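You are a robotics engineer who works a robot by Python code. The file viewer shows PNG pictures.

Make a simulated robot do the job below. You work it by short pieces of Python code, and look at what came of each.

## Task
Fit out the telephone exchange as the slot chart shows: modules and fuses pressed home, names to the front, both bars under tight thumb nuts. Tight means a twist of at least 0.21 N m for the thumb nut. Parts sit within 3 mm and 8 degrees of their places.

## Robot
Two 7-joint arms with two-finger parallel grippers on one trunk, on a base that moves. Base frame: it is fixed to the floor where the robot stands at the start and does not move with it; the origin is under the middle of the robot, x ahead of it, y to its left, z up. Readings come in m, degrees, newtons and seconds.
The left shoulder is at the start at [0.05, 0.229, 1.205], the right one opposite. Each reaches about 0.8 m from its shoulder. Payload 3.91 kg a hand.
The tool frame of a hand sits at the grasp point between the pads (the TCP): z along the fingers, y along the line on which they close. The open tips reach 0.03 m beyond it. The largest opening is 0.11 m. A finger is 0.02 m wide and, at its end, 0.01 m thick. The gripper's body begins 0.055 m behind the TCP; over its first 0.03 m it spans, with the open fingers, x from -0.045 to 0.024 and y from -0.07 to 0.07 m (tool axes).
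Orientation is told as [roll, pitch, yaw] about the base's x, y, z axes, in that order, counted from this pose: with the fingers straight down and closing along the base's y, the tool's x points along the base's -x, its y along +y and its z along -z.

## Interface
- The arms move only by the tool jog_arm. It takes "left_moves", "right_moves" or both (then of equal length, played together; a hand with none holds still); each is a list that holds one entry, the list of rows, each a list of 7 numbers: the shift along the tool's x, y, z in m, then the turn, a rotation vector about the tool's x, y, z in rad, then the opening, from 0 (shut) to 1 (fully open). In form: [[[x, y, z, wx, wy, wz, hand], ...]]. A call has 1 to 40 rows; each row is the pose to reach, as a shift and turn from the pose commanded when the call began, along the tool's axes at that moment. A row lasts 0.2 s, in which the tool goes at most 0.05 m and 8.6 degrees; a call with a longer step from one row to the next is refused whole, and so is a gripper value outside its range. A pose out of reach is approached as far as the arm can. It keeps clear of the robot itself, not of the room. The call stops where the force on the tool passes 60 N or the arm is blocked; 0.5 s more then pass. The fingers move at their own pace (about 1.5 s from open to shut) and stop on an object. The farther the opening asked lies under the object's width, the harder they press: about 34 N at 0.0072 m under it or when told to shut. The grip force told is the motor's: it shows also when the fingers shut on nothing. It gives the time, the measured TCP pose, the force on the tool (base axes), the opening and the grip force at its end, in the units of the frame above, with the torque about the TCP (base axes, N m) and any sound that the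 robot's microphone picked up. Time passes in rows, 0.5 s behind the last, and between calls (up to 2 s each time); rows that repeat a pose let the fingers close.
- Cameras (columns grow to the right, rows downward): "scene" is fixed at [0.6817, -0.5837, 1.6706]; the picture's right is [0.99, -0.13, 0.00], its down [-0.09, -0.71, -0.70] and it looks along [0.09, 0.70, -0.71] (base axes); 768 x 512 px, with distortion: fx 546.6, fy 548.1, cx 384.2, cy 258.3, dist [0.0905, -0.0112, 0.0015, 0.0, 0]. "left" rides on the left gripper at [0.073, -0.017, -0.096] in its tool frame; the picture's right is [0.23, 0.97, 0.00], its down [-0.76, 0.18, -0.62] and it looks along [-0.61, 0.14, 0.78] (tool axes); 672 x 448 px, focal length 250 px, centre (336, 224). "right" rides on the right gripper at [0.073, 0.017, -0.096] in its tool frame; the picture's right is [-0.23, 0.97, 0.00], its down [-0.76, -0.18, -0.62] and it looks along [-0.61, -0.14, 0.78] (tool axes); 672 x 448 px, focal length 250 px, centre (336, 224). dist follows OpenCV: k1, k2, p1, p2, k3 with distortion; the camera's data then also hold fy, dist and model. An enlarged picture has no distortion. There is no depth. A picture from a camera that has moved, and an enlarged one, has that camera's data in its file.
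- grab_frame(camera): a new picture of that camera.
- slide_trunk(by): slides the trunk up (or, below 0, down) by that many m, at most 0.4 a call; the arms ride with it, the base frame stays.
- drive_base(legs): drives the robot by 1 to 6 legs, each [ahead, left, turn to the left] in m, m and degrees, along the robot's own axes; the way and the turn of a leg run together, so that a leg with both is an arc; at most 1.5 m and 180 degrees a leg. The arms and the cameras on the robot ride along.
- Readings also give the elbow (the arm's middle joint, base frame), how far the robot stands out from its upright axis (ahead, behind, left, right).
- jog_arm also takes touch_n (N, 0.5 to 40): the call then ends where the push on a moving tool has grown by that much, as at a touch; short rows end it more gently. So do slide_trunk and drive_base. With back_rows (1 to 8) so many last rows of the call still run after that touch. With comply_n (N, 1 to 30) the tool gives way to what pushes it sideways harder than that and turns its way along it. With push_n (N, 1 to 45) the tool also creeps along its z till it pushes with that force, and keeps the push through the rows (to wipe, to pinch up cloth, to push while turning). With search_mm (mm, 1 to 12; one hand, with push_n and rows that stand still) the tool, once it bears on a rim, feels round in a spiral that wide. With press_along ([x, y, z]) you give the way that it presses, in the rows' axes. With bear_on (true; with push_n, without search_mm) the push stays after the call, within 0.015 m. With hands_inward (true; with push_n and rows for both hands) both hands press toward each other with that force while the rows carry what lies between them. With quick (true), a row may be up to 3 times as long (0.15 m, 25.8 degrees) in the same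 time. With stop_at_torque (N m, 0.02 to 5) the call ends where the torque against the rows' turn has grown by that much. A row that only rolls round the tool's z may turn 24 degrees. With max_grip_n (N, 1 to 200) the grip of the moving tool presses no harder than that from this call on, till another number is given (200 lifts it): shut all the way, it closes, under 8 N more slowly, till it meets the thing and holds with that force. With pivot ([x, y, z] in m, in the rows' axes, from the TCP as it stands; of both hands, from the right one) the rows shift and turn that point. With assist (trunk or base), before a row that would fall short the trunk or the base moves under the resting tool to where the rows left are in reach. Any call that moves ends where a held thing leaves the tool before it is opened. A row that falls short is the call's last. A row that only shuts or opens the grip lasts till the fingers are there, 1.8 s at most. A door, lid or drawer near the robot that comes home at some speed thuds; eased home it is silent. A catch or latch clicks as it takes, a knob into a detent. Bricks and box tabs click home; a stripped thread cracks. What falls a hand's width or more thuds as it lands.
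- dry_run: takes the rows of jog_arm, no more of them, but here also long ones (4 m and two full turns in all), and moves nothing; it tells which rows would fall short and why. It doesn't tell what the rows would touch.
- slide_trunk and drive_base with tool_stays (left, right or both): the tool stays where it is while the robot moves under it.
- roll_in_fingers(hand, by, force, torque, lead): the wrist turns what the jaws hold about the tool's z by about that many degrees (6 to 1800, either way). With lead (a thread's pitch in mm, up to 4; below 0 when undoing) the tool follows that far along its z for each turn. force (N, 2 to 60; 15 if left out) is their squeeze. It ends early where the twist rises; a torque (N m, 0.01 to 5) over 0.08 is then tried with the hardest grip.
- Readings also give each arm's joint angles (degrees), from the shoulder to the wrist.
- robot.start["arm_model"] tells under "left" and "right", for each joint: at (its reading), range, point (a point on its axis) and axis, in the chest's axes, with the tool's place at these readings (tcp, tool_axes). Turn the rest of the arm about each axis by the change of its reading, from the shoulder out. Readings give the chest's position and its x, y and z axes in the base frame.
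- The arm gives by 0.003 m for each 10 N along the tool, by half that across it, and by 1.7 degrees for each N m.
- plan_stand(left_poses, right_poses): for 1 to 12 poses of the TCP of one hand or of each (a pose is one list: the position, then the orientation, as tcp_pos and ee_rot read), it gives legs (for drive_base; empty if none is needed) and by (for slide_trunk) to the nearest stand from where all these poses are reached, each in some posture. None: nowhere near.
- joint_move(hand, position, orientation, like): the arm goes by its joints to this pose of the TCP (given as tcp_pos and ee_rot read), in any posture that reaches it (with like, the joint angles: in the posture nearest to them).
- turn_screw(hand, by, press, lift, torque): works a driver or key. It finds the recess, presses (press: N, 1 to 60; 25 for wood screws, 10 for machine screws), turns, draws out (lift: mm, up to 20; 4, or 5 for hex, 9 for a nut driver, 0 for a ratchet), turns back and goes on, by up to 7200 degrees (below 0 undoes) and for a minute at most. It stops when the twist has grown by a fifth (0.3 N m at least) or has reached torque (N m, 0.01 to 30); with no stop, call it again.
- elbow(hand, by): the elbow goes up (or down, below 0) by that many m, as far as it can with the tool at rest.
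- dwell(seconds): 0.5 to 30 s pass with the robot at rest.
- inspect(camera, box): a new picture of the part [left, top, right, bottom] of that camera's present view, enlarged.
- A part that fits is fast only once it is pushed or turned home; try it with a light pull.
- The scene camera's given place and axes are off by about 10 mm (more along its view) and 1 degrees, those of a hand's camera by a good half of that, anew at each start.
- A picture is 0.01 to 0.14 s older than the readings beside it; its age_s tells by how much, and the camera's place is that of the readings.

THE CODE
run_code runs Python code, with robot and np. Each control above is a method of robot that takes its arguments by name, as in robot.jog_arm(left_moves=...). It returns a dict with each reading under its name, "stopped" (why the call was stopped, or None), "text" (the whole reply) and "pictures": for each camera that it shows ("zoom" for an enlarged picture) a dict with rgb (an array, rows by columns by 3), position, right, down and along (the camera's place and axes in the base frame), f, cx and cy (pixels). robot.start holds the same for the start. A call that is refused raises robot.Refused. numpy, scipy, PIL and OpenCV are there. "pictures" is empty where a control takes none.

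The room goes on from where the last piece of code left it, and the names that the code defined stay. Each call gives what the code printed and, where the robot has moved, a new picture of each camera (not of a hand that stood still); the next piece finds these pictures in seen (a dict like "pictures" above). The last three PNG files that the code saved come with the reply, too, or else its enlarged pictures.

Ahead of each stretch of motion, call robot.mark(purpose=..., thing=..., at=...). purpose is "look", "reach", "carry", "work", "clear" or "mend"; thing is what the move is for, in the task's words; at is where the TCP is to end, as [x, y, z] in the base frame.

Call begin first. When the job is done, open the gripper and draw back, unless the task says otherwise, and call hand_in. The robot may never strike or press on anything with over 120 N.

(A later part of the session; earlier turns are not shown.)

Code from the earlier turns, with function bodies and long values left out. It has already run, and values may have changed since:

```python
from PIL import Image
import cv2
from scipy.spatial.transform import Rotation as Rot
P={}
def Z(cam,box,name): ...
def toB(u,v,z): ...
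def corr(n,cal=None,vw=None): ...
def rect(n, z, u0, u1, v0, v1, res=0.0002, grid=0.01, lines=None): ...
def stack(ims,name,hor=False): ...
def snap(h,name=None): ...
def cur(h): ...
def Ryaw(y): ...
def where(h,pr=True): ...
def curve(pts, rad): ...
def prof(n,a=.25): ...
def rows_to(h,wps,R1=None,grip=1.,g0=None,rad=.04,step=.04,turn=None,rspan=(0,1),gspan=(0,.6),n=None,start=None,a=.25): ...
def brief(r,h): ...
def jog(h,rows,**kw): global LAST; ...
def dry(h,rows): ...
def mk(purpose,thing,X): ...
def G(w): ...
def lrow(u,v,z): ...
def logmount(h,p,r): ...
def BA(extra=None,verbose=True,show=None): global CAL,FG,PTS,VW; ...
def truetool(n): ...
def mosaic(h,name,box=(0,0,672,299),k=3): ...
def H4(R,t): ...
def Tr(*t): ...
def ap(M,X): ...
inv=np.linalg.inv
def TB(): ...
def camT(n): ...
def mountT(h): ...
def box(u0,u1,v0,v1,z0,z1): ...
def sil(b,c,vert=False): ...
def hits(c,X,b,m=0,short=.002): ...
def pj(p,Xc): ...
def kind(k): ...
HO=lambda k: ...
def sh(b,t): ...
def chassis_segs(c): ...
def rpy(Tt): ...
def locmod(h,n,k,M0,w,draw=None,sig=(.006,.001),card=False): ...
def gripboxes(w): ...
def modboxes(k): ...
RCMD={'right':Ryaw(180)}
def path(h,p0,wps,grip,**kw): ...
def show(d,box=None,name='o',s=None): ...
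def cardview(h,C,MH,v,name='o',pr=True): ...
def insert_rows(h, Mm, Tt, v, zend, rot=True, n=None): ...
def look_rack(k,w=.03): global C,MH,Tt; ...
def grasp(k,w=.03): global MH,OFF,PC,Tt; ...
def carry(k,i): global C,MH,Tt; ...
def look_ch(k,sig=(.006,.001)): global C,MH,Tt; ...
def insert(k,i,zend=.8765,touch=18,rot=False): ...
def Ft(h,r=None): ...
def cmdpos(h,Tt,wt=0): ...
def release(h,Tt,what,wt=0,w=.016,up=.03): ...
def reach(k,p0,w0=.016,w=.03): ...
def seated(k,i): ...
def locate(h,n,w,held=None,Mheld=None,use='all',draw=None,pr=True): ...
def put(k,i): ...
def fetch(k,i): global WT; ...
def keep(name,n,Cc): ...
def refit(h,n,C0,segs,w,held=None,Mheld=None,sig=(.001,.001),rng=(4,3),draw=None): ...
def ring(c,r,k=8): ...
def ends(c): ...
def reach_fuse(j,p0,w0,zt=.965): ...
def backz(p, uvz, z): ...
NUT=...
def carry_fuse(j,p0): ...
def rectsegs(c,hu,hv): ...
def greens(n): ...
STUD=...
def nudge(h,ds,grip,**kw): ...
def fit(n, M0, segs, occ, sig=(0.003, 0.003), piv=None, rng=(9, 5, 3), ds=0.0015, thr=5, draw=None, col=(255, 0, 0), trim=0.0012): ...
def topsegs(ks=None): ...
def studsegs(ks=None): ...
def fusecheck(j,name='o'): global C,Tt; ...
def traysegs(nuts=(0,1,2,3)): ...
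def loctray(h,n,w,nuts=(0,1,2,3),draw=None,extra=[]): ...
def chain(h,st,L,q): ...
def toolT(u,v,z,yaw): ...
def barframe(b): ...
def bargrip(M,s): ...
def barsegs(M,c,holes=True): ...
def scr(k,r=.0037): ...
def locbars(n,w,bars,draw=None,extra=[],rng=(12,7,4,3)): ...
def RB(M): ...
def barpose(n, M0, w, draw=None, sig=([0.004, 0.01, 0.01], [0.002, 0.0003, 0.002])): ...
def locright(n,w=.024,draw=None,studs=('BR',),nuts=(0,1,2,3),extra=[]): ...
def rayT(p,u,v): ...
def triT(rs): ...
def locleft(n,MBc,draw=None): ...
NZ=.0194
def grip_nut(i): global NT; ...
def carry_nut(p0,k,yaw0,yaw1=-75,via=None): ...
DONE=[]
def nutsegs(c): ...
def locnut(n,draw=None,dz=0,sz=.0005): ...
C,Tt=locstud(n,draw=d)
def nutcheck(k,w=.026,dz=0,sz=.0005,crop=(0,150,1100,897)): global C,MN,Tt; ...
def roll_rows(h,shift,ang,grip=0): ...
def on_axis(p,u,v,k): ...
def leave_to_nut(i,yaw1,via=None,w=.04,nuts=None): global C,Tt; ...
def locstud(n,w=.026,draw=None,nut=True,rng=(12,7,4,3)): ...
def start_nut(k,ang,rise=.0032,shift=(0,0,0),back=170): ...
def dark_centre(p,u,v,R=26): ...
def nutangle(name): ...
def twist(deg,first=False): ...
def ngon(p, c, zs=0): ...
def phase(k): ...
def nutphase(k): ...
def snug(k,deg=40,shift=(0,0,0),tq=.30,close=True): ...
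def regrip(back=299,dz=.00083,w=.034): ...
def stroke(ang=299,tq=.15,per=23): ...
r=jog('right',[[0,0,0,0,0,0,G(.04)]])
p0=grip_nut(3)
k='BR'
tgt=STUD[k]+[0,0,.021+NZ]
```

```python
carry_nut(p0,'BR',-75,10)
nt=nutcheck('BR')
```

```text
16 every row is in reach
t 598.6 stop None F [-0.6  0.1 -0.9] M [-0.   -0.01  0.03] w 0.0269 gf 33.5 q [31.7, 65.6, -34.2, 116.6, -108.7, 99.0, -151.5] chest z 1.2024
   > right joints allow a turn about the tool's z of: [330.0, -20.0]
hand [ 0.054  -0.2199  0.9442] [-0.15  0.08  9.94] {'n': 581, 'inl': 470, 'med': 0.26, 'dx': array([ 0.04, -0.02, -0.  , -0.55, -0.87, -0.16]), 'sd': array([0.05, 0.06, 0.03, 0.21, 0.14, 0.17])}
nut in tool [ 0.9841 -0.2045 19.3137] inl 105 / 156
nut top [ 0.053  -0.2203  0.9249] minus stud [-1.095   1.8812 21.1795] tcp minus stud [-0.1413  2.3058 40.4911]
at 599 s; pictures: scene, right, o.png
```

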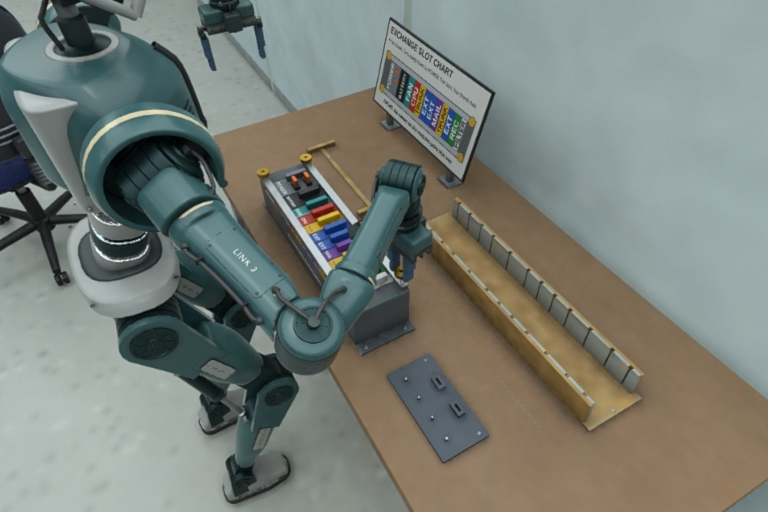

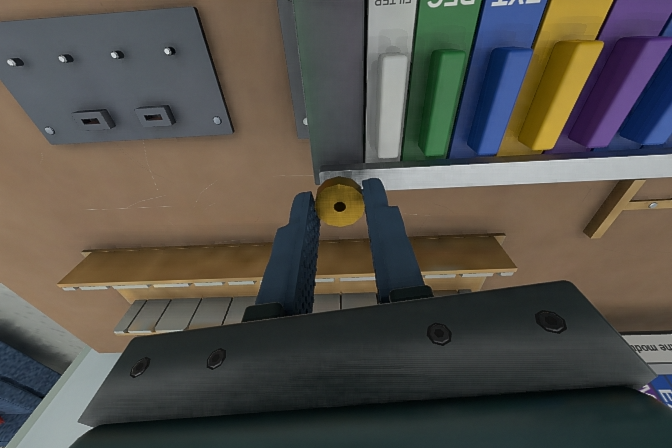

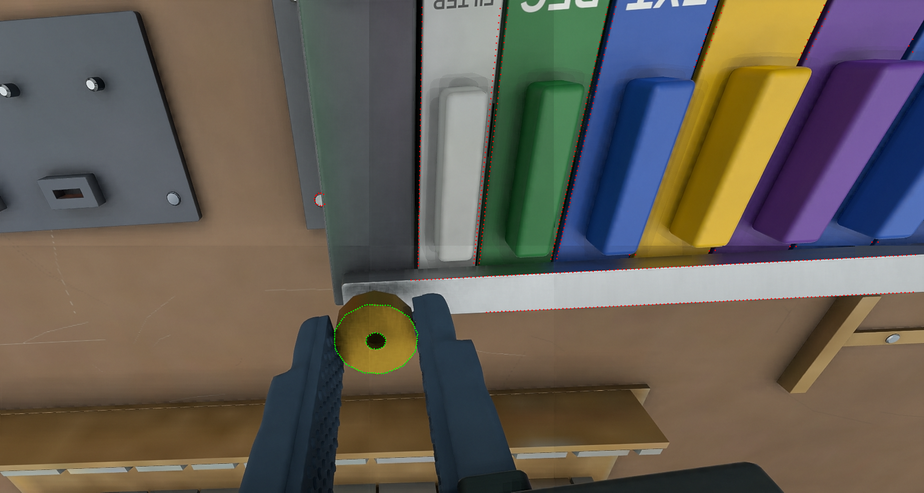

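```python
for sz in (.0005,.003):
    for dz in (-.002,0,.002):
        M=locnut('rn',dz=dz,sz=sz);print(sz,dz,((C@M)[:3,3]-STUD['BR'])*1000)
Z('right',[284,168,396,243],'r_n6')
print(P['r_n6']['f'])
for sz in (.003,):
    for dz in (-.002,0,.002):
        M0=inv(mountT('right'))@H4(np.diag([1.,-1,-1]),np.array([.0005,0,NZ+dz]))
        d=P['r_n6']['rgb'].copy()
        M,info=fit('r_n6',M0,nutsegs([0,0,0]),[],sig=(.002,[.002,.002,sz]),piv=np.zeros(3),rng=(16,9,5),ds=.0005,trim=.0004,draw=d,col=(0,255,0))
        print((mountT('right')@M)[:3,3]*1000,info)
show(d)
```

```text
nut in tool [ 2.0018  0.0339 17.7722] inl 97 / 156
0.0005 -0.002 [-2.137   1.9445 22.7219]
nut in tool [ 0.9841 -0.2045 19.3137] inl 105 / 156
0.0005 0 [-1.095   1.8812 21.1795]
nut in tool [-0.1083 -0.46   20.945 ] inl 95 / 156
0.0005 0.002 [ 0.0234  1.8137 19.5472]
nut in tool [ 1.2663 -0.1336 18.884 ] inl 106 / 156
0.003 -0.002 [-1.3848  1.9034 21.6094]
nut in tool [ 1.1611 -0.1558 19.0446] inl 105 / 156
0.003 0 [-1.2775  1.8993 21.4487]
nut in tool [ 1.024  -0.1964 19.2534] inl 105 / 156
0.003 0.002 [-1.1357  1.8825 21.2398]
1490.9
[ 1.2398 -0.0513 18.8381] {'n': 220, 'inl': 66, 'med': 1.59, 'dx': array([ 0.  ,  0.  , -0.  ,  0.74,  0.05, -1.44]), 'sd': array([0.11, 0.11, 0.11, 0.24, 0.07, 0.35])}
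[ 1.1435 -0.0756 18.9816] {'n': 220, 'inl': 68, 'med': 1.64, 'dx': array([ 0.  ,  0.  , -0.  ,  0.64,  0.08,  0.42]), 'sd': array([0.11, 0.11, 0.11, 0.24, 0.07, 0.35])}
[ 1.0485 -0.0934 19.1188] {'n': 220, 'inl': 70, 'med': 1.67, 'dx': array([ 0.  ,  0.01, -0.  ,  0.55,  0.09,  2.28]), 'sd': array([0.11, 0.11, 0.11, 0.24, 0.07, 0.35])}
at 599 s; pictures: r_n6.png, o.png
```

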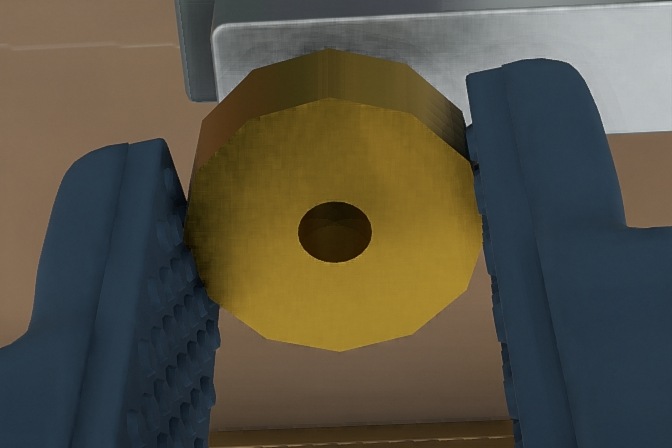

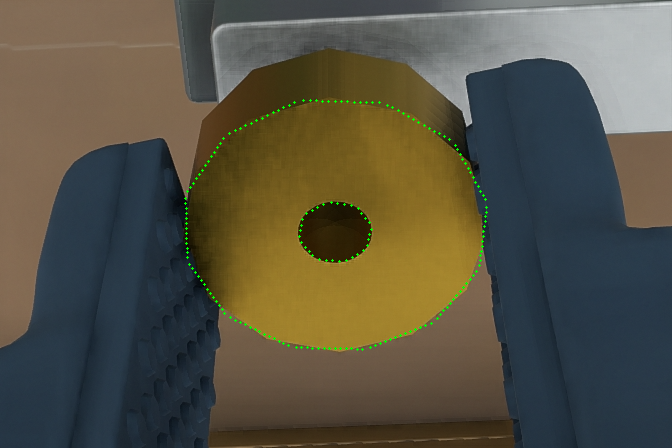

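```python
du,dv=.0012,-.0019
r=nudge('right',[(du,dv,-.003),(du,dv,-.006),(du,dv,-.009),(du,dv,-.012),(du,dv,-.0145),(du,dv,-.0165)],0,touch_n=3)
nt=nutcheck('BR',dz=-.0003)
```

```text
t 600.0 stop stopped in row 4 (right hand): the force on the tool changed by as much as was asked; the commanded pose now lies on the row's line, as far along as the tool got F [-1.5  0.8 -1.5] M [ 0.02 -0.01  0.06] w 0.0269 gf 34.0 q [31.2, 65.6, -34.6, 115.7, -109.3, 98.0, -152.1] chest z 1.2024
   > right joints allow a turn about the tool's z of: [330.0, -20.0]
   > stopped in row 4 (right hand): the force on the tool changed by as much as was asked; the commanded pose now lies on the row's line, as far along as the tool got
hand [ 0.0553 -0.2222  0.9377] [-0.05  0.02  9.91] {'n': 498, 'inl': 408, 'med': 0.31, 'dx': array([ 0.02, -0.05, -0.01, -1.2 , -1.73,  0.73]), 'sd': array([0.05, 0.06, 0.03, 0.21, 0.14, 0.17])}
nut in tool [ 1.1442 -0.1594 19.0797] inl 104 / 156
nut top [ 0.0542 -0.2226  0.9187] minus stud [ 0.1323 -0.4062 14.9707] tcp minus stud [ 1.237  -0.0336 34.0497]
at 600 s; pictures: scene, right, o.png
```

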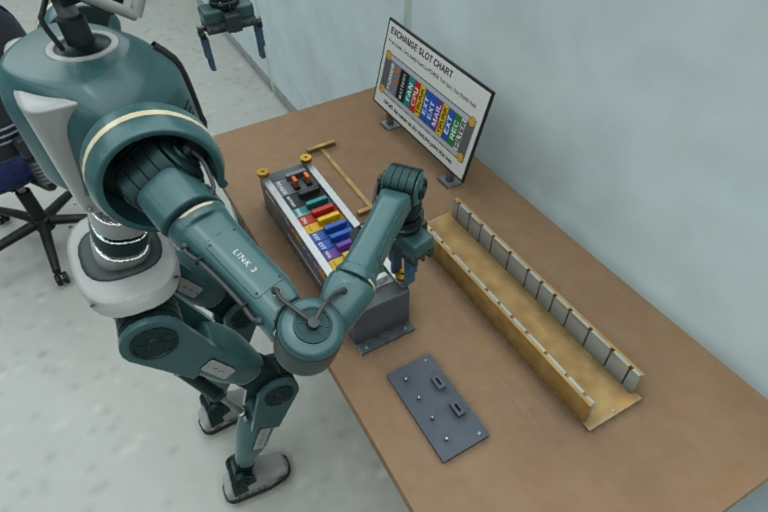

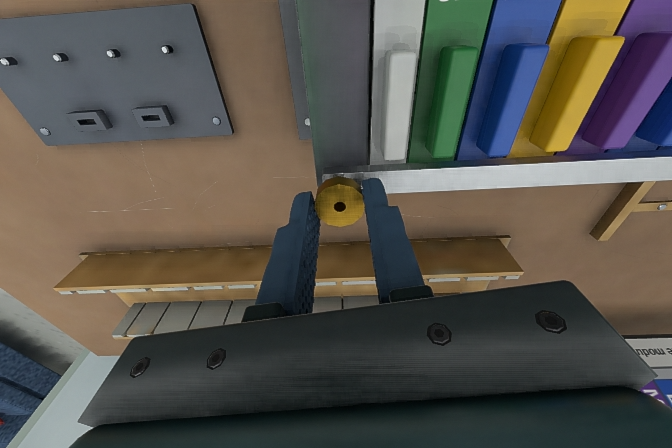

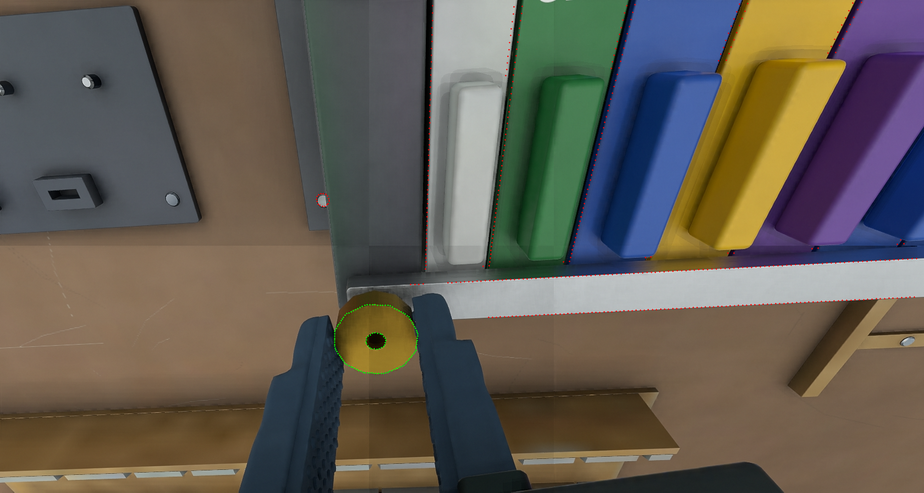

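```python
du,dv=-.0001,.0004
r=nudge('right',[(du,dv,0),(du,dv,-.002),(du,dv,-.004),(du,dv,-.006),(du,dv,-.008),(du,dv,-.010)],0,touch_n=3)
nt=nutcheck('BR',dz=-.0003)
```

```text
t 601.7 stop stopped in row 6 (right hand): the force on the tool changed by as much as was asked; the commanded pose now lies on the row's line, as far along as the tool got F [0.1 0.6 0.3] M [ 0.02 -0.03 -0.01] w 0.0269 gf 34.0 q [30.6, 65.5, -35.1, 115.6, -110.0, 97.1, -152.1] chest z 1.2023
   > right joints allow a turn about the tool's z of: [330.0, -20.0]
   > stopped in row 6 (right hand): the force on the tool changed by as much as was asked; the commanded pose now lies on the row's line, as far along as the tool got
hand [ 0.055  -0.2216  0.9319] [-0.19  0.03  9.85] {'n': 452, 'inl': 386, 'med': 0.27, 'dx': array([ 0.03, -0.05,  0.01, -0.31, -0.62,  0.43]), 'sd': array([0.05, 0.06, 0.03, 0.2 , 0.13, 0.16])}
nut in tool [ 1.2257 -0.1428 19.0275] inl 108 / 156
nut top [ 0.0538 -0.222   0.9129] minus stud [-0.2721  0.1978  9.1513] tcp minus stud [ 0.9113  0.6111 28.1775]
at 602 s; pictures: scene, right, o.png
```

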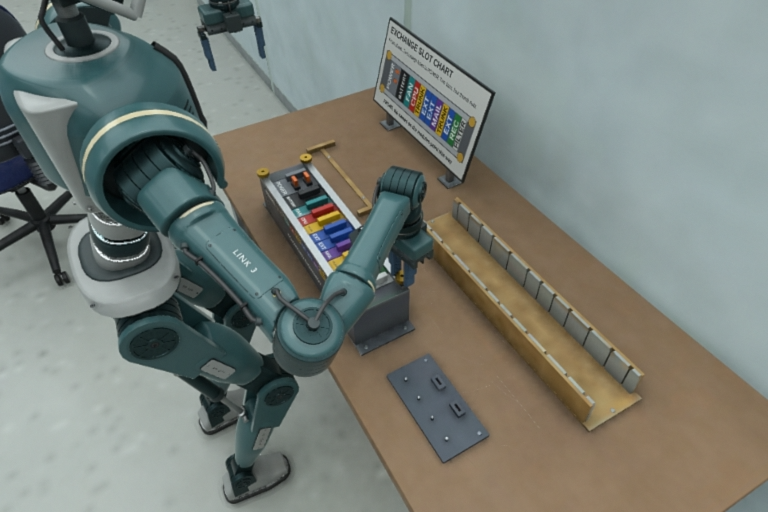

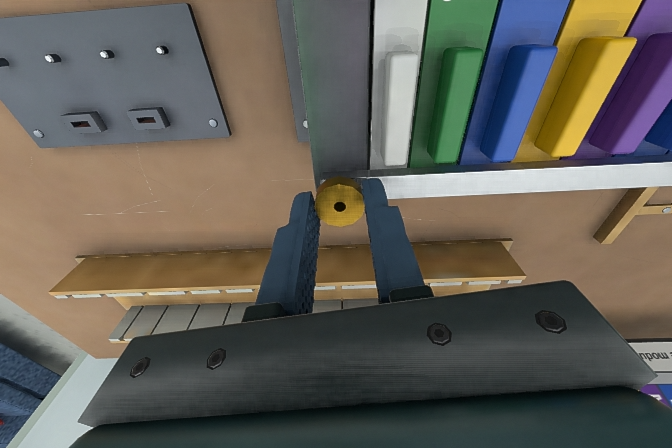

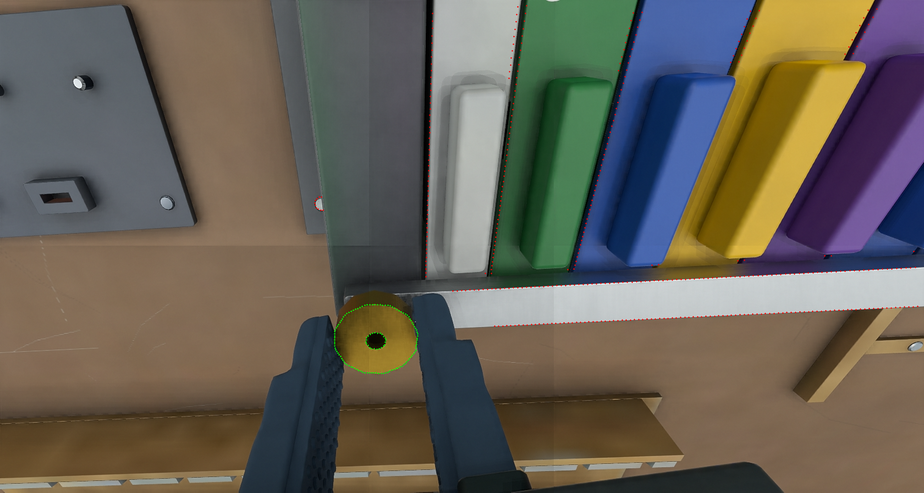

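```python
mk('work','thumb nut',toB(*(STUD['BR']+[0,0,.004+NZ+.002])))
ang=299;n=13
rows=[[0,0,0,0,0,float(np.radians(ang*(i+1)/n)),0] for i in range(n)]
dry('right',rows)
try:
    r=jog('right',rows,push_n=3,pivot=[.0011,0,0])
    RCMD['right']=RCMD['right']@Rot.from_euler('z',ang,degrees=True).as_matrix()
    where('right');nt=nutcheck('BR',dz=-.0003)
except robot.Refused as e: print('refused',e)
```

```text
13 every row is in reach
t 605.2 stop None F [3.  3.6 2.1] M [0.04 0.01 0.01] w 0.0269 gf 34.0 q [16.0, 45.3, -8.5, 115.8, -126.8, 116.4, 136.0] chest z 1.2024
   > right joints allow a turn about the tool's z of: [30.0, -320.0]
right at [ 0.0543 -0.2223  0.9313] rpy [-0.14 -0.19 70.7 ]
hand [ 0.0542 -0.2218  0.9308] [-0.14 -0.23 70.71] {'n': 589, 'inl': 442, 'med': 0.59, 'dx': array([-0.04,  0.01, -0.02,  0.06, -0.45,  0.57]), 'sd': array([0.04, 0.05, 0.03, 0.19, 0.13, 0.12])}
nut in tool [ 1.1462 -0.1548 19.138 ] inl 98 / 156
nut top [ 0.0541 -0.2229  0.9116] minus stud [-0.0161 -0.676   7.9255] tcp minus stud [ 0.1471  0.3991 27.0675]
at 605 s; pictures: scene, right, o.png
```

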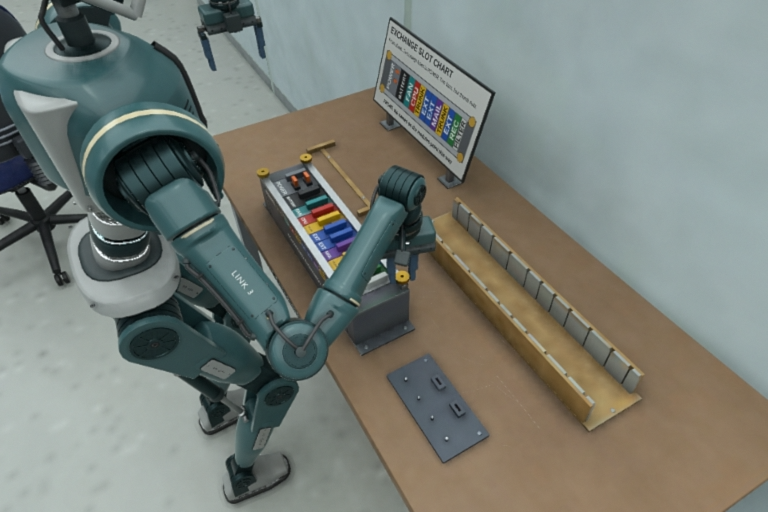

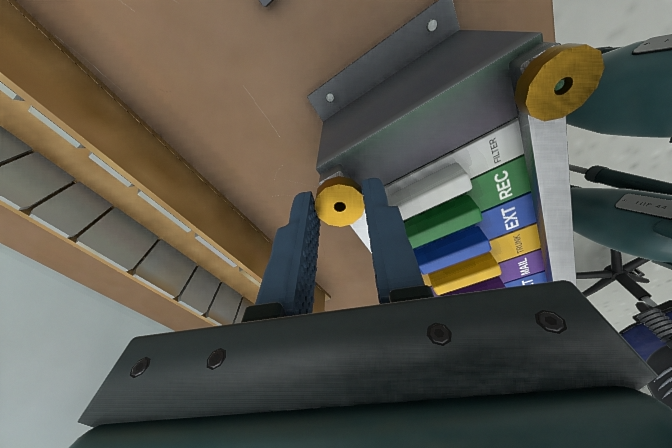

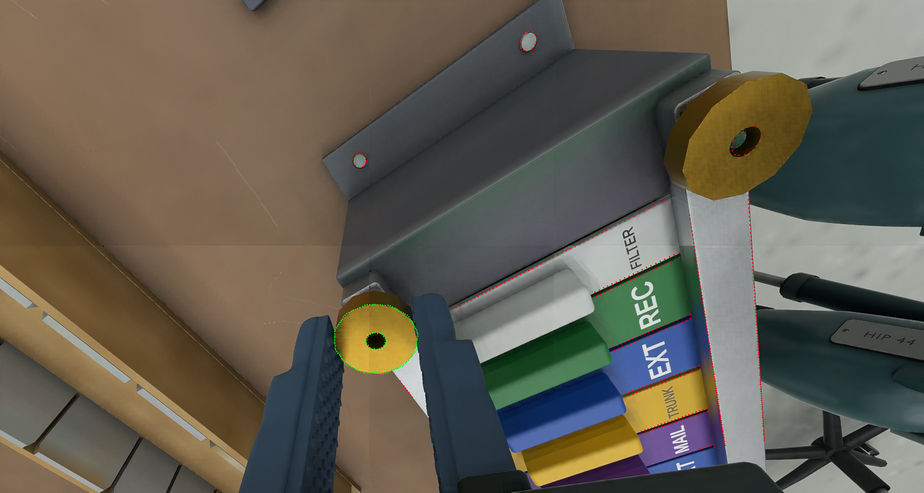

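```python
def regrip(back=299,dz=.00083,w=.034,duv=(0,0)):
    g=G(w);n=int(np.ceil((back-6)/23))
    Rt=TB()[:3,:3].T@RCMD['right'];dd=list(map(float,Rt.T@np.array([duv[0],duv[1],-dz])))
    rows=[[0,0,0,0,0,0,g]]+[[0,0,0,0,0,float(-np.radians((back-6)*(i+1)/n)),g] for i in range(n)]
    rows+=[dd+[0,0,float(-np.radians(back)),g],dd+[0,0,float(-np.radians(back)),0]]
    r=dry('right',rows);assert 'every row' in r['text']
    r=jog('right',rows);RCMD['right']=RCMD['right']@Rot.from_euler('z',-back,degrees=True).as_matrix()
    assert r['stopped'] is None and .024<r['right_width']<.03
    return r
for i in range(3):
    r=regrip(dz=0 if i==0 else .0004,duv=(.00015,-.0005) if i==0 else (0,0))
    if np.linalg.norm(r['right_force'])>8: break
    r=stroke()
    where('right')
    if r['stopped'] is not None or np.linalg.norm(r['right_force'])>8: break
nt=nutcheck('BR',dz=.002,sz=.0015)
```

```text
16 every row is in reach
t 609.7 stop None F [0.1 1.  0. ] M [0.03 0.01 0.04] w 0.025 gf 33.5 q [40.8, 70.0, -48.8, 115.6, -106.3, 91.0, -150.3] chest z 1.2023
   > right joints allow a turn about the tool's z of: [330.0, -20.0]
t 612.7 stop None F [2.1 2.6 0.7] M [0.06 0.03 0.06] w 0.025 gf 34.4 q [23.9, 61.2, -26.1, 115.6, -113.7, 101.3, 144.7] chest z 1.2027
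   > right joints allow a turn about the tool's z of: [30.0, -320.0]
right at [ 0.0523 -0.2226  0.9291] rpy [-0.09 -0.1  70.89]
16 every row is in reach
t 616.9 stop None F [-1.1  2.6 -0.2] M [0.04 0.   0.02] w 0.0267 gf 34.1 q [41.8, 70.0, -50.2, 115.4, -106.2, 90.7, -150.4] chest z 1.2028
   > right joints allow a turn about the tool's z of: [330.0, -20.0]
t 620.0 stop None F [2.6 2.6 0.3] M [ 0.04 -0.06  0.01] w 0.0267 gf 34.3 q [25.1, 62.1, -27.9, 115.5, -112.8, 100.2, 145.2] chest z 1.2028
   > right joints allow a turn about the tool's z of: [30.0, -320.0]
right at [ 0.0525 -0.2221  0.9287] rpy [ 0.04 -0.23 70.84]
16 every row is in reach
t 624.5 stop None F [-0.7  1.5  1.1] M [ 0.11 -0.    0.04] w 0.0266 gf 34.5 q [42.1, 70.7, -50.9, 115.6, -105.9, 89.7, -150.3] chest z 1.2028
   > right joints allow a turn about the tool's z of: [330.0, -20.0]
t 627.5 stop None F [-2.7 -1.2 -0.3] M [0.04 0.   0.04] w 0.025 gf 34.0 q [24.8, 61.8, -27.6, 115.4, -113.3, 100.7, 145.0] chest z 1.2027
   > right joints allow a turn about the tool's z of: [30.0, -320.0]
right at [ 0.0513 -0.2243  0.9278] rpy [-0.04  0.08 70.9 ]
hand [ 0.0538 -0.2236  0.9284] [-0.02  0.06 70.81] {'n': 569, 'inl': 428, 'med': 0.63, 'dx': array([-0.03, -0.02,  0.09, -2.4 , -0.73, -0.61]), 'sd': array([0.04, 0.05, 0.03, 0.19, 0.13, 0.12])}
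nut in tool [-1.3963 -0.2459 19.9855] inl 100 / 156
nut top [ 0.0544 -0.2224  0.9084] minus stud [ 0.3499 -0.2065  4.7489] tcp minus stud [-0.3394 -1.4224 24.7358]
at 628 s; pictures: scene, o.png
```

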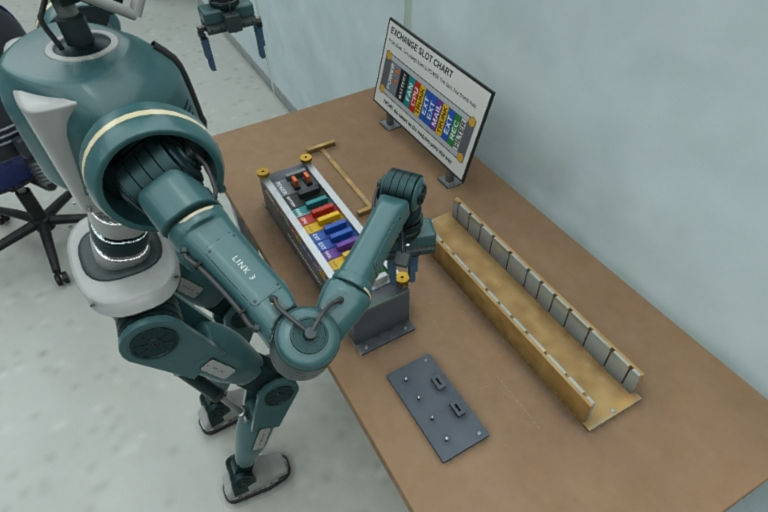

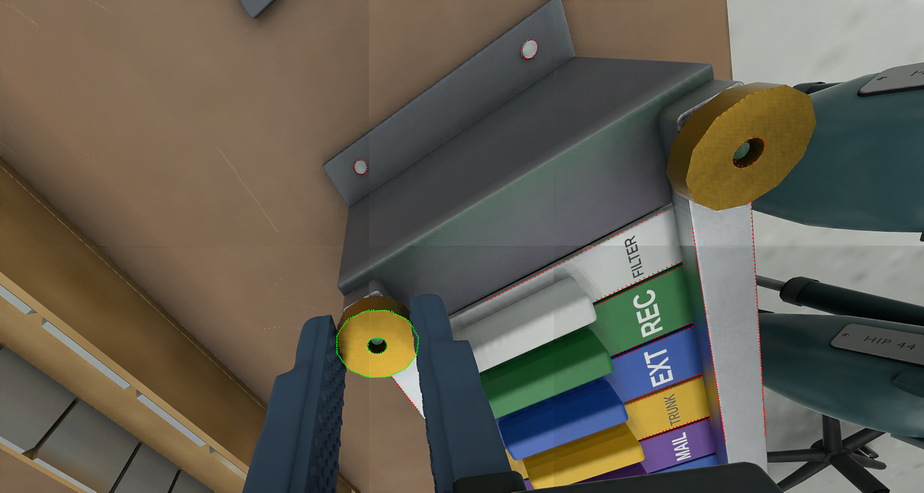

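```python
r=regrip(dz=0,duv=(0,.0006))
r=stroke(ang=299,per=14,tq=.15)
where('right')
nt=nutcheck('BR',dz=.001,sz=.0015)
```

```text
16 every row is in reach
t 631.7 stop None F [ 1.7 -1.1  0.8] M [-0.1   0.02  0.02] w 0.0268 gf 34.2 q [42.2, 70.1, -50.8, 115.4, -106.2, 90.3, -150.2] chest z 1.2026
   > right joints allow a turn about the tool's z of: [330.0, -20.0]
t 637.0 stop stopped in row 22 (right hand): the torque grew by the amount asked; the commanded pose is now the measured one F [-0.4  0.2 -0.8] M [-0.04 -0.02 -0.04] w 0.0268 gf 33.4 q [26.8, 63.1, -30.6, 115.4, -112.2, 99.1, 130.0] chest z 1.2026
   > right joints allow a turn about the tool's z of: [50.0, -300.0]
   > stopped in row 22 (right hand): the torque grew by the amount asked; the commanded pose is now the measured one
right at [ 0.0537 -0.2225  0.9276] rpy [ 0.08  0.07 86.67]
hand [ 0.0542 -0.2222  0.9279] [ 0.09  0.02 86.61] {'n': 502, 'inl': 364, 'med': 0.66, 'dx': array([-0.05, -0.01,  0.06, -0.52, -0.28, -0.23]), 'sd': array([0.04, 0.05, 0.04, 0.21, 0.14, 0.12])}
nut in tool [ 0.5788 -0.1921 19.6335] inl 123 / 156
nut top [ 0.0544 -0.2227  0.9082] minus stud [ 0.2665 -0.5467  4.5432] tcp minus stud [ 0.1404  0.0486 24.1767]
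at 637 s; pictures: scene, right, o.png
```

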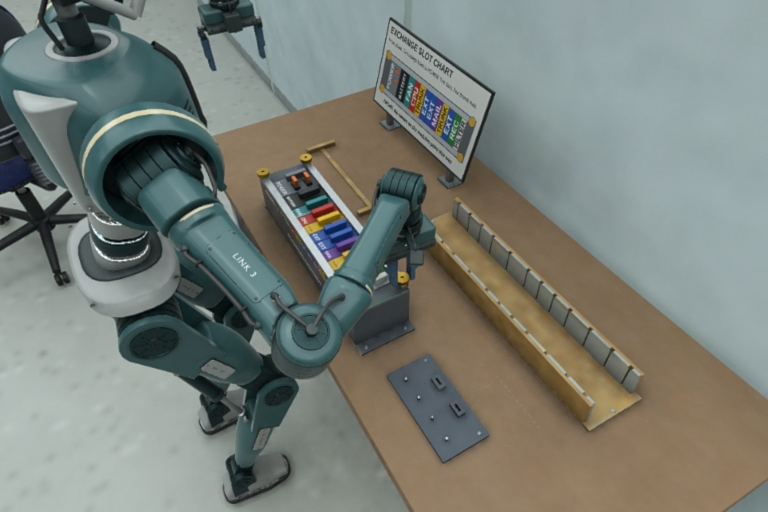

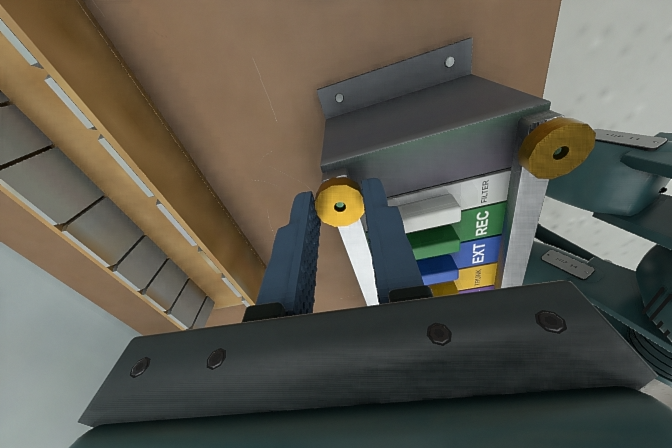

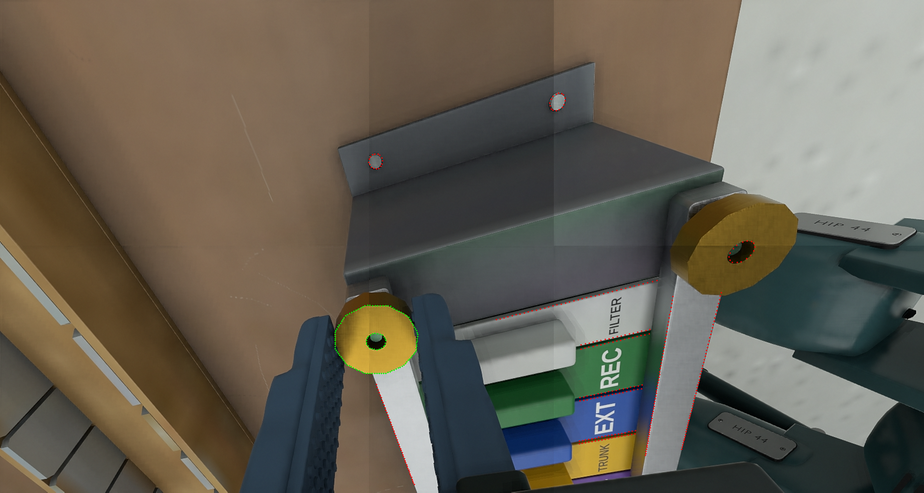

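```python
RCMD['right']=cur('right')[0]
r=regrip(back=90,dz=0)
a0,y0=nutphase('BR')
r=stroke(ang=60,per=3,tq=.42)
a1,y1=nutphase('BR');print('hand turned',round((y0-y1)%360,1),'nut turned (mod 30)',round((a0-a1)%30,1), r['right_wrist_torque'])
```

```text
7 every row is in reach
t 639.3 stop None F [ 1.3 -1.4 -0.8] M [-0.11  0.02  0.03] w 0.0268 gf 33.3 q [32.9, 66.8, -39.1, 115.5, -109.4, 94.9, 41.8] chest z 1.2026
   > right joints allow a turn about the tool's z of: [140.0, -210.0]
t 644.2 stop None F [-0.1 -0.2 -2.2] M [-0.01 -0.06  0.03] w 0.0268 gf 33.8 q [29.3, 64.7, -34.1, 115.3, -110.8, 97.5, 100.3] chest z 1.2026
   > right joints allow a turn about the tool's z of: [80.0, -270.0]
hand turned 59.6 nut turned (mod 30) 0.1 [0.01, -0.06, 0.03]
at 644 s; pictures: scene, right, r_ph.png
```

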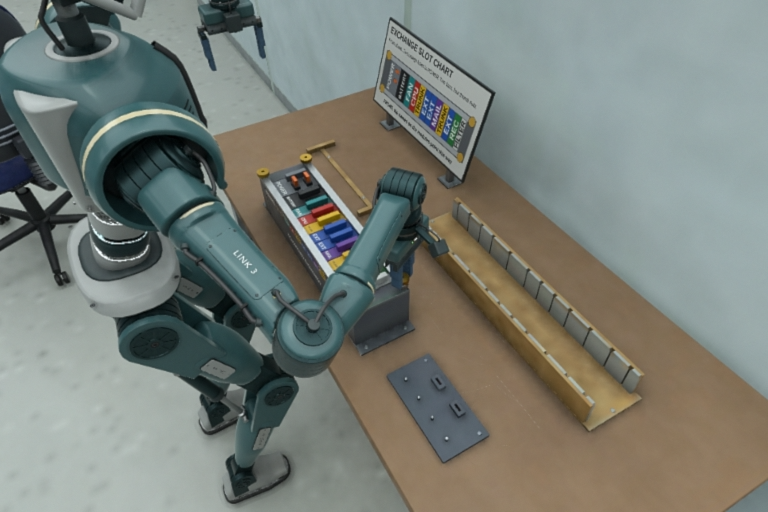

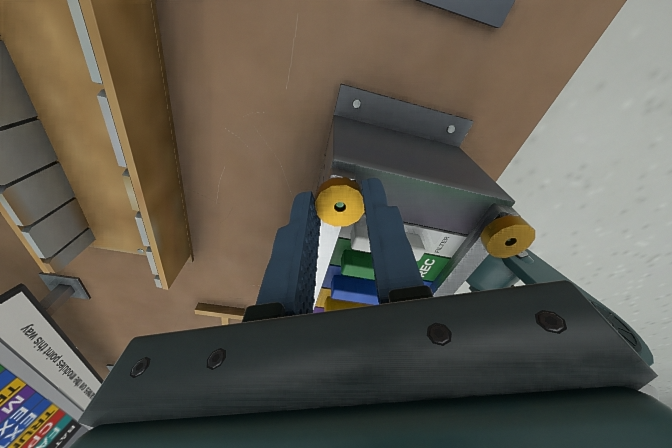

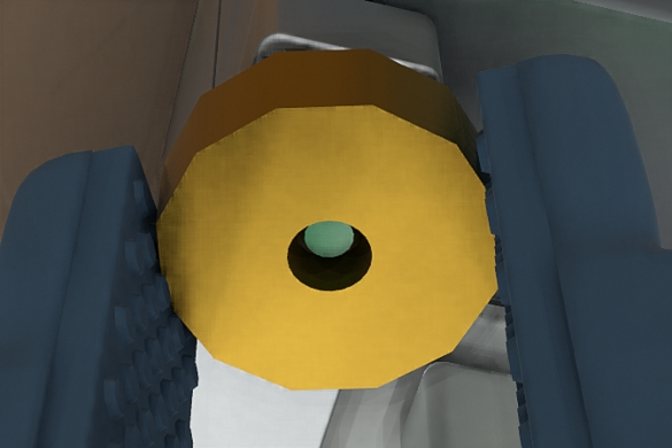

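```python
P['br60']=P['r_ph']
r=snug('BR',deg=16,close=False,tq=.33)
print(r['right_wrist_torque'])
```

```text
t 647.3 stop None F [-0.6 -0.2 -0.2] M [-0.01  0.05  0.34] w 0.0268 gf 34.2 q [28.3, 64.1, -32.6, 115.3, -111.3, 98.2, 115.6] chest z 1.2026
   > right joints allow a turn about the tool's z of: [60.0, -290.0]
hand turned 15.6 nut turned (mod 30) 15.0
[-0.03, 0.04, 0.34]
at 647 s; pictures: scene, right, r_ph.png
```

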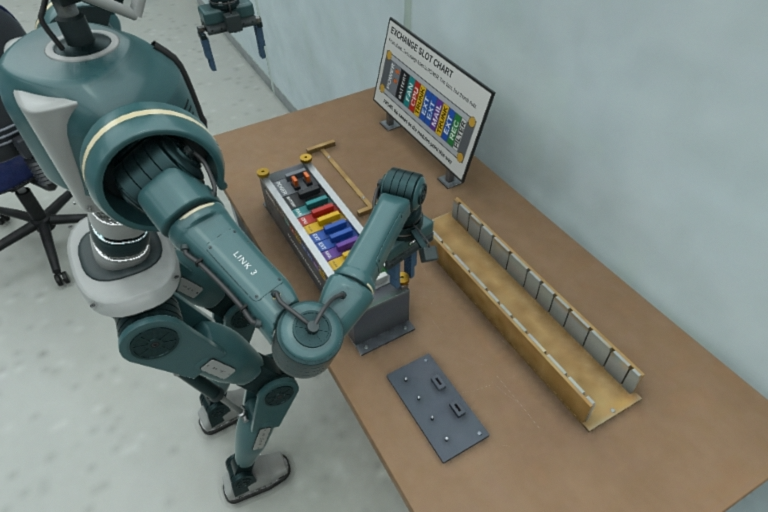

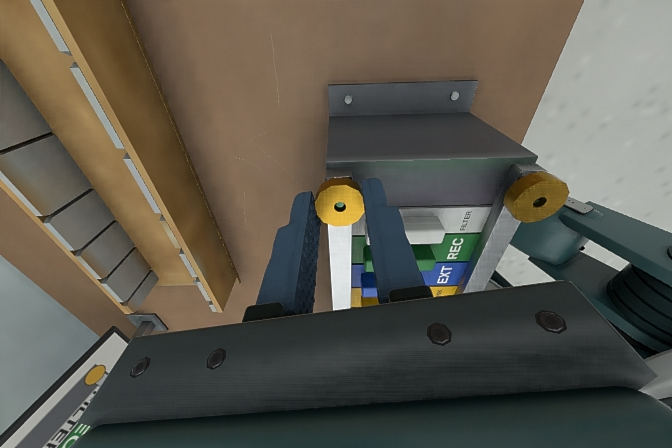

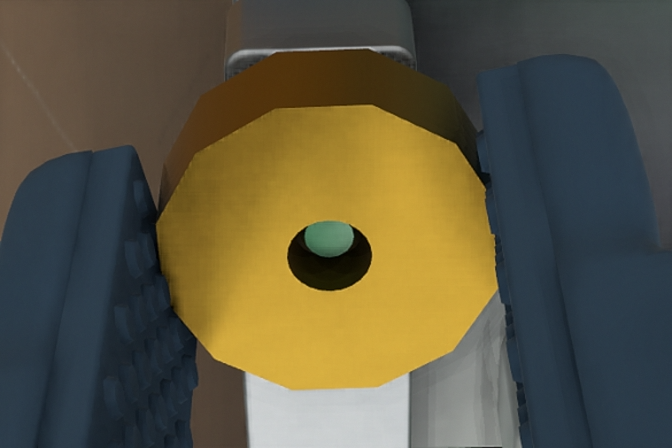

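```python
DONE.append('BR')
T0=camT(snap('right'))@inv(mountT('right'));RCMD['right']=RB(T0);p0=T0[:3,3].copy()
end=(0.0,-.44,1.06)
mk('clear','thumb nut',toB(*end))
rows=path('right',p0,[(p0[0],p0[1],1.01),end],1.,g0=G(.035),gspan=(.35,.9),rad=[(.05,.06)],step=.047)
rows=[[0,0,0,0,0,0,G(.035)]]+rows
print(np.round(rows,3))
r=dry('right',rows)
if 'every row' in r['text']:
    r=jog('right',rows);where('right')
```

```text
[[ 0.     0.     0.     0.     0.     0.     0.318]
 [ 0.     0.    -0.01   0.     0.     0.     0.318]
 [ 0.     0.    -0.039  0.     0.     0.     0.318]
 [ 0.017  0.008 -0.077  0.     0.     0.     0.318]
 [ 0.053  0.025 -0.095  0.     0.     0.     0.435]
 [ 0.092  0.043 -0.104  0.     0.     0.     0.573]
 [ 0.13   0.062 -0.114  0.     0.     0.     0.711]
 [ 0.168  0.08  -0.123  0.     0.     0.     0.848]
 [ 0.194  0.092 -0.129  0.     0.     0.     0.986]
 [ 0.203  0.096 -0.131  0.     0.     0.     1.   ]]
10 every row is in reach
t 650.6 stop None F [ 0.7 -0.1 -0.1] M [0.04 0.04 0.04] w 0.1102 gf 0.1 q [29.3, 106.3, -34.7, 97.9, -76.4, 83.9, 77.7] chest z 1.2003
   > right joints allow a turn about the tool's z of: [130.0, -250.0]
right at [-0.0035 -0.4403  1.059 ] rpy [ -0.15  -0.07 100.87]
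at 651 s; pictures: scene, right
```

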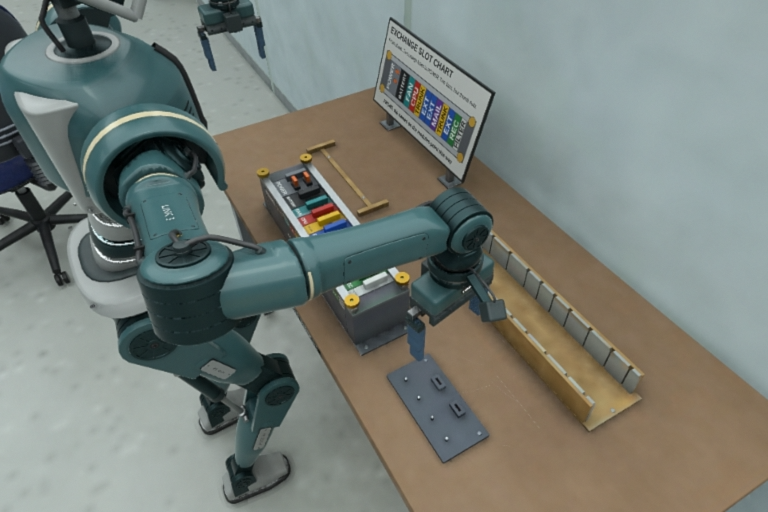

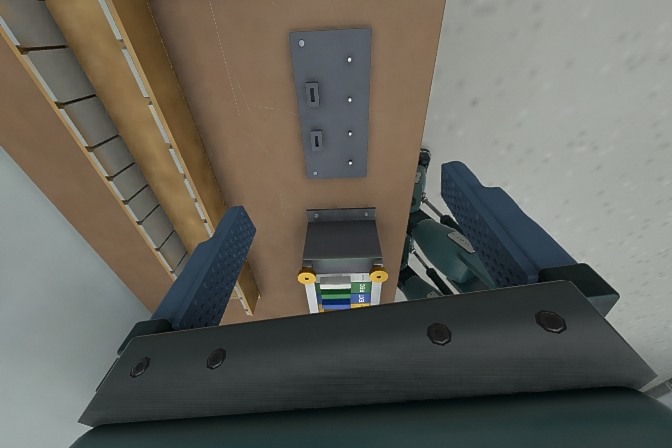

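```python
a=Z('scene',[240,140,372,240],'f1')['rgb'];b=Z('scene',[320,250,430,330],'f2')['rgb'];c=Z('scene',[365,15,500,185],'f3')['rgb']
d=Z('right',[285,240,400,315],'f4')['rgb']
e=robot.grab_frame(camera='left')['pictures']['left']['rgb']
def rs(x,h): return cv2.resize(x,(int(x.shape[1]*h/x.shape[0]),h),interpolation=cv2.INTER_AREA)
Image.fromarray(np.hstack([rs(a,480),rs(b,480)])).save('A.png')
Image.fromarray(np.hstack([rs(c,560),rs(d,560)])).save('B.png')
Image.fromarray(e).save('C.png')
```

```text
at 651 s; pictures: A.png, B.png, C.png
```

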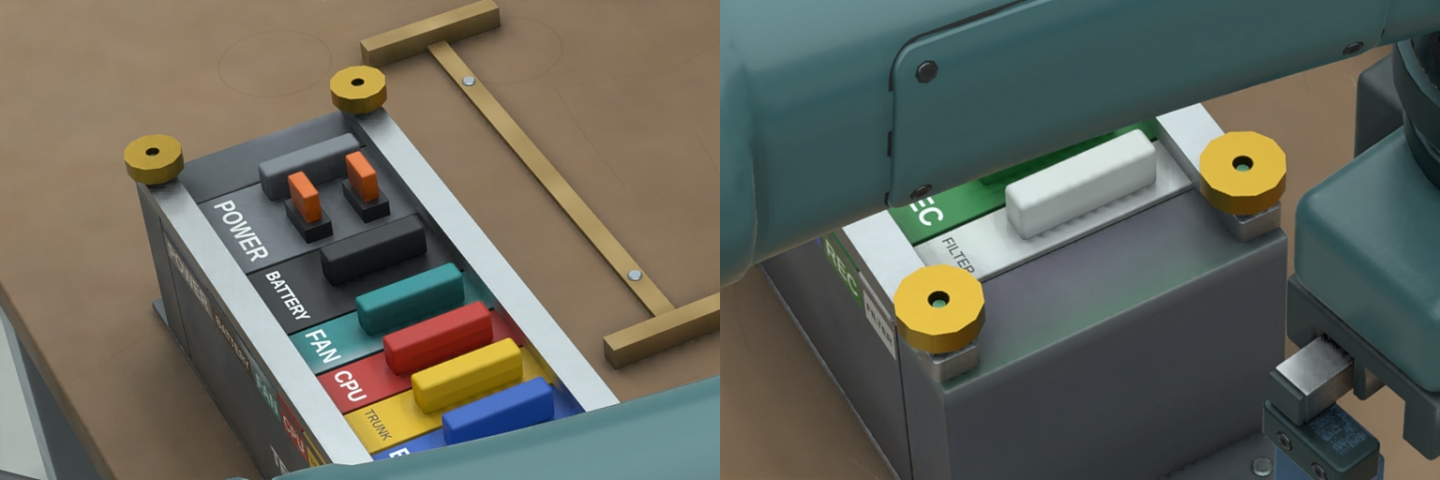

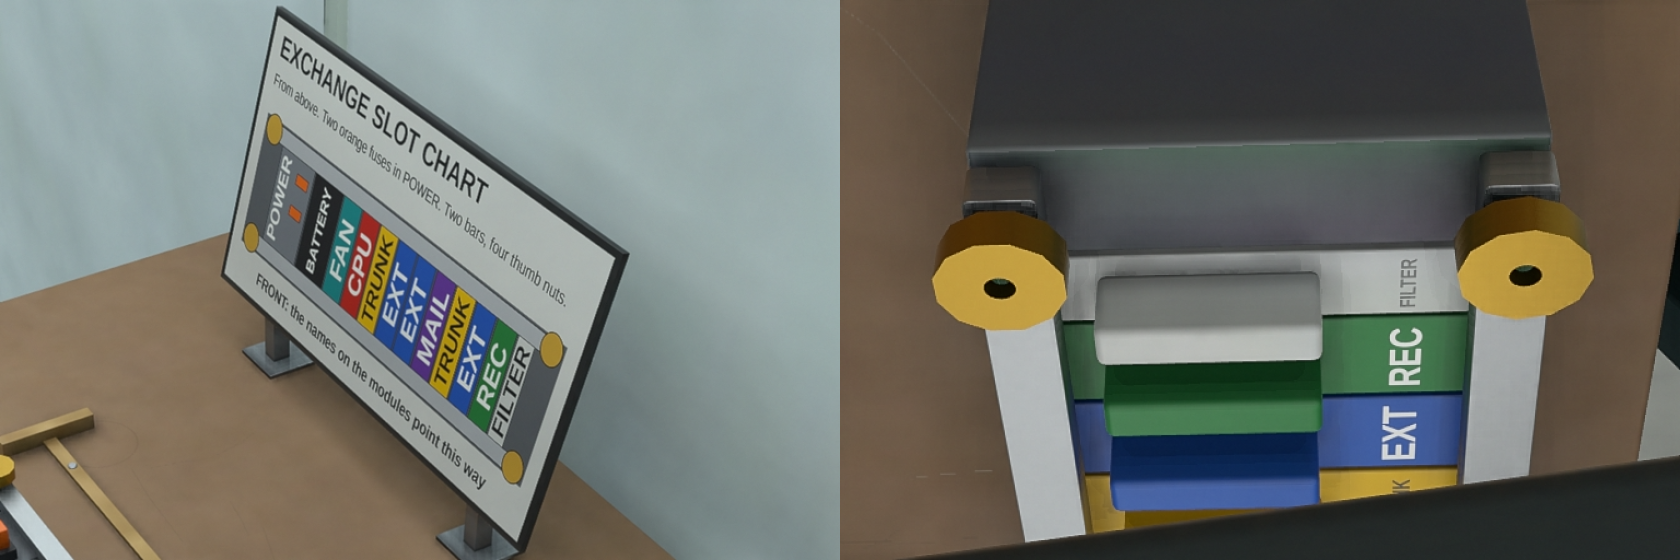

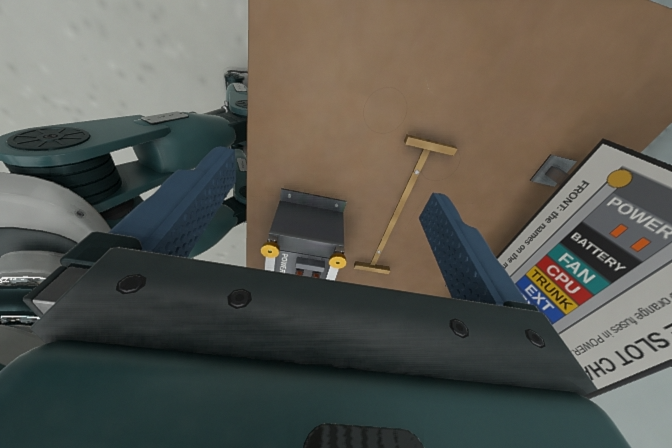

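```python
p=Z('left',[250,215,362,290],'f5')
for k in STUD:
    for nm in (['f5'] if k[1]=='L' else ['f4']):
        C0=camT(nm)
        d=P[nm]['rgb'].copy()
        print(k,'nominal cam',C0[:3,3].round(3))
show(p['rgb'],s=1.4,name='L')
```

```text
Traceback (most recent call last):
  File "code128", line 4, in <module>
    C0=camT(nm)
  File "code30", line 25, in camT
    p=corr(n,vw={});return inv(TB())@H4(Rc(p),p['position'])
  File "code21", line 16, in corr
    p=dict(P[n]);c=(cal or CAL)[camof(n)]+(VW if vw is None else vw).get(viewof(n),0);R=Rc(p)
                                ~~~~~^^^
  File "code10", line 6, in camof
    return {'s':'scene','l':'left','r':'right'}[n[0]]
           ~~~~~~~~~~~~~~~~~~~~~~~~~~~~~~~~~~~~^^^^^^
KeyError: 'f'
at 651 s; pictures: f5.png
```

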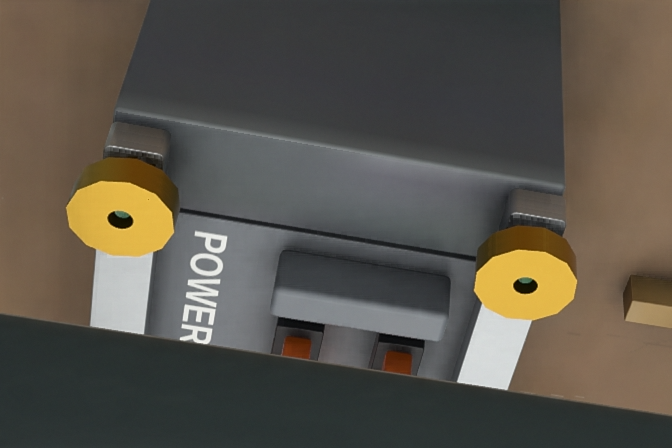

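Request:
hand_in()

```text
Handed in.
```

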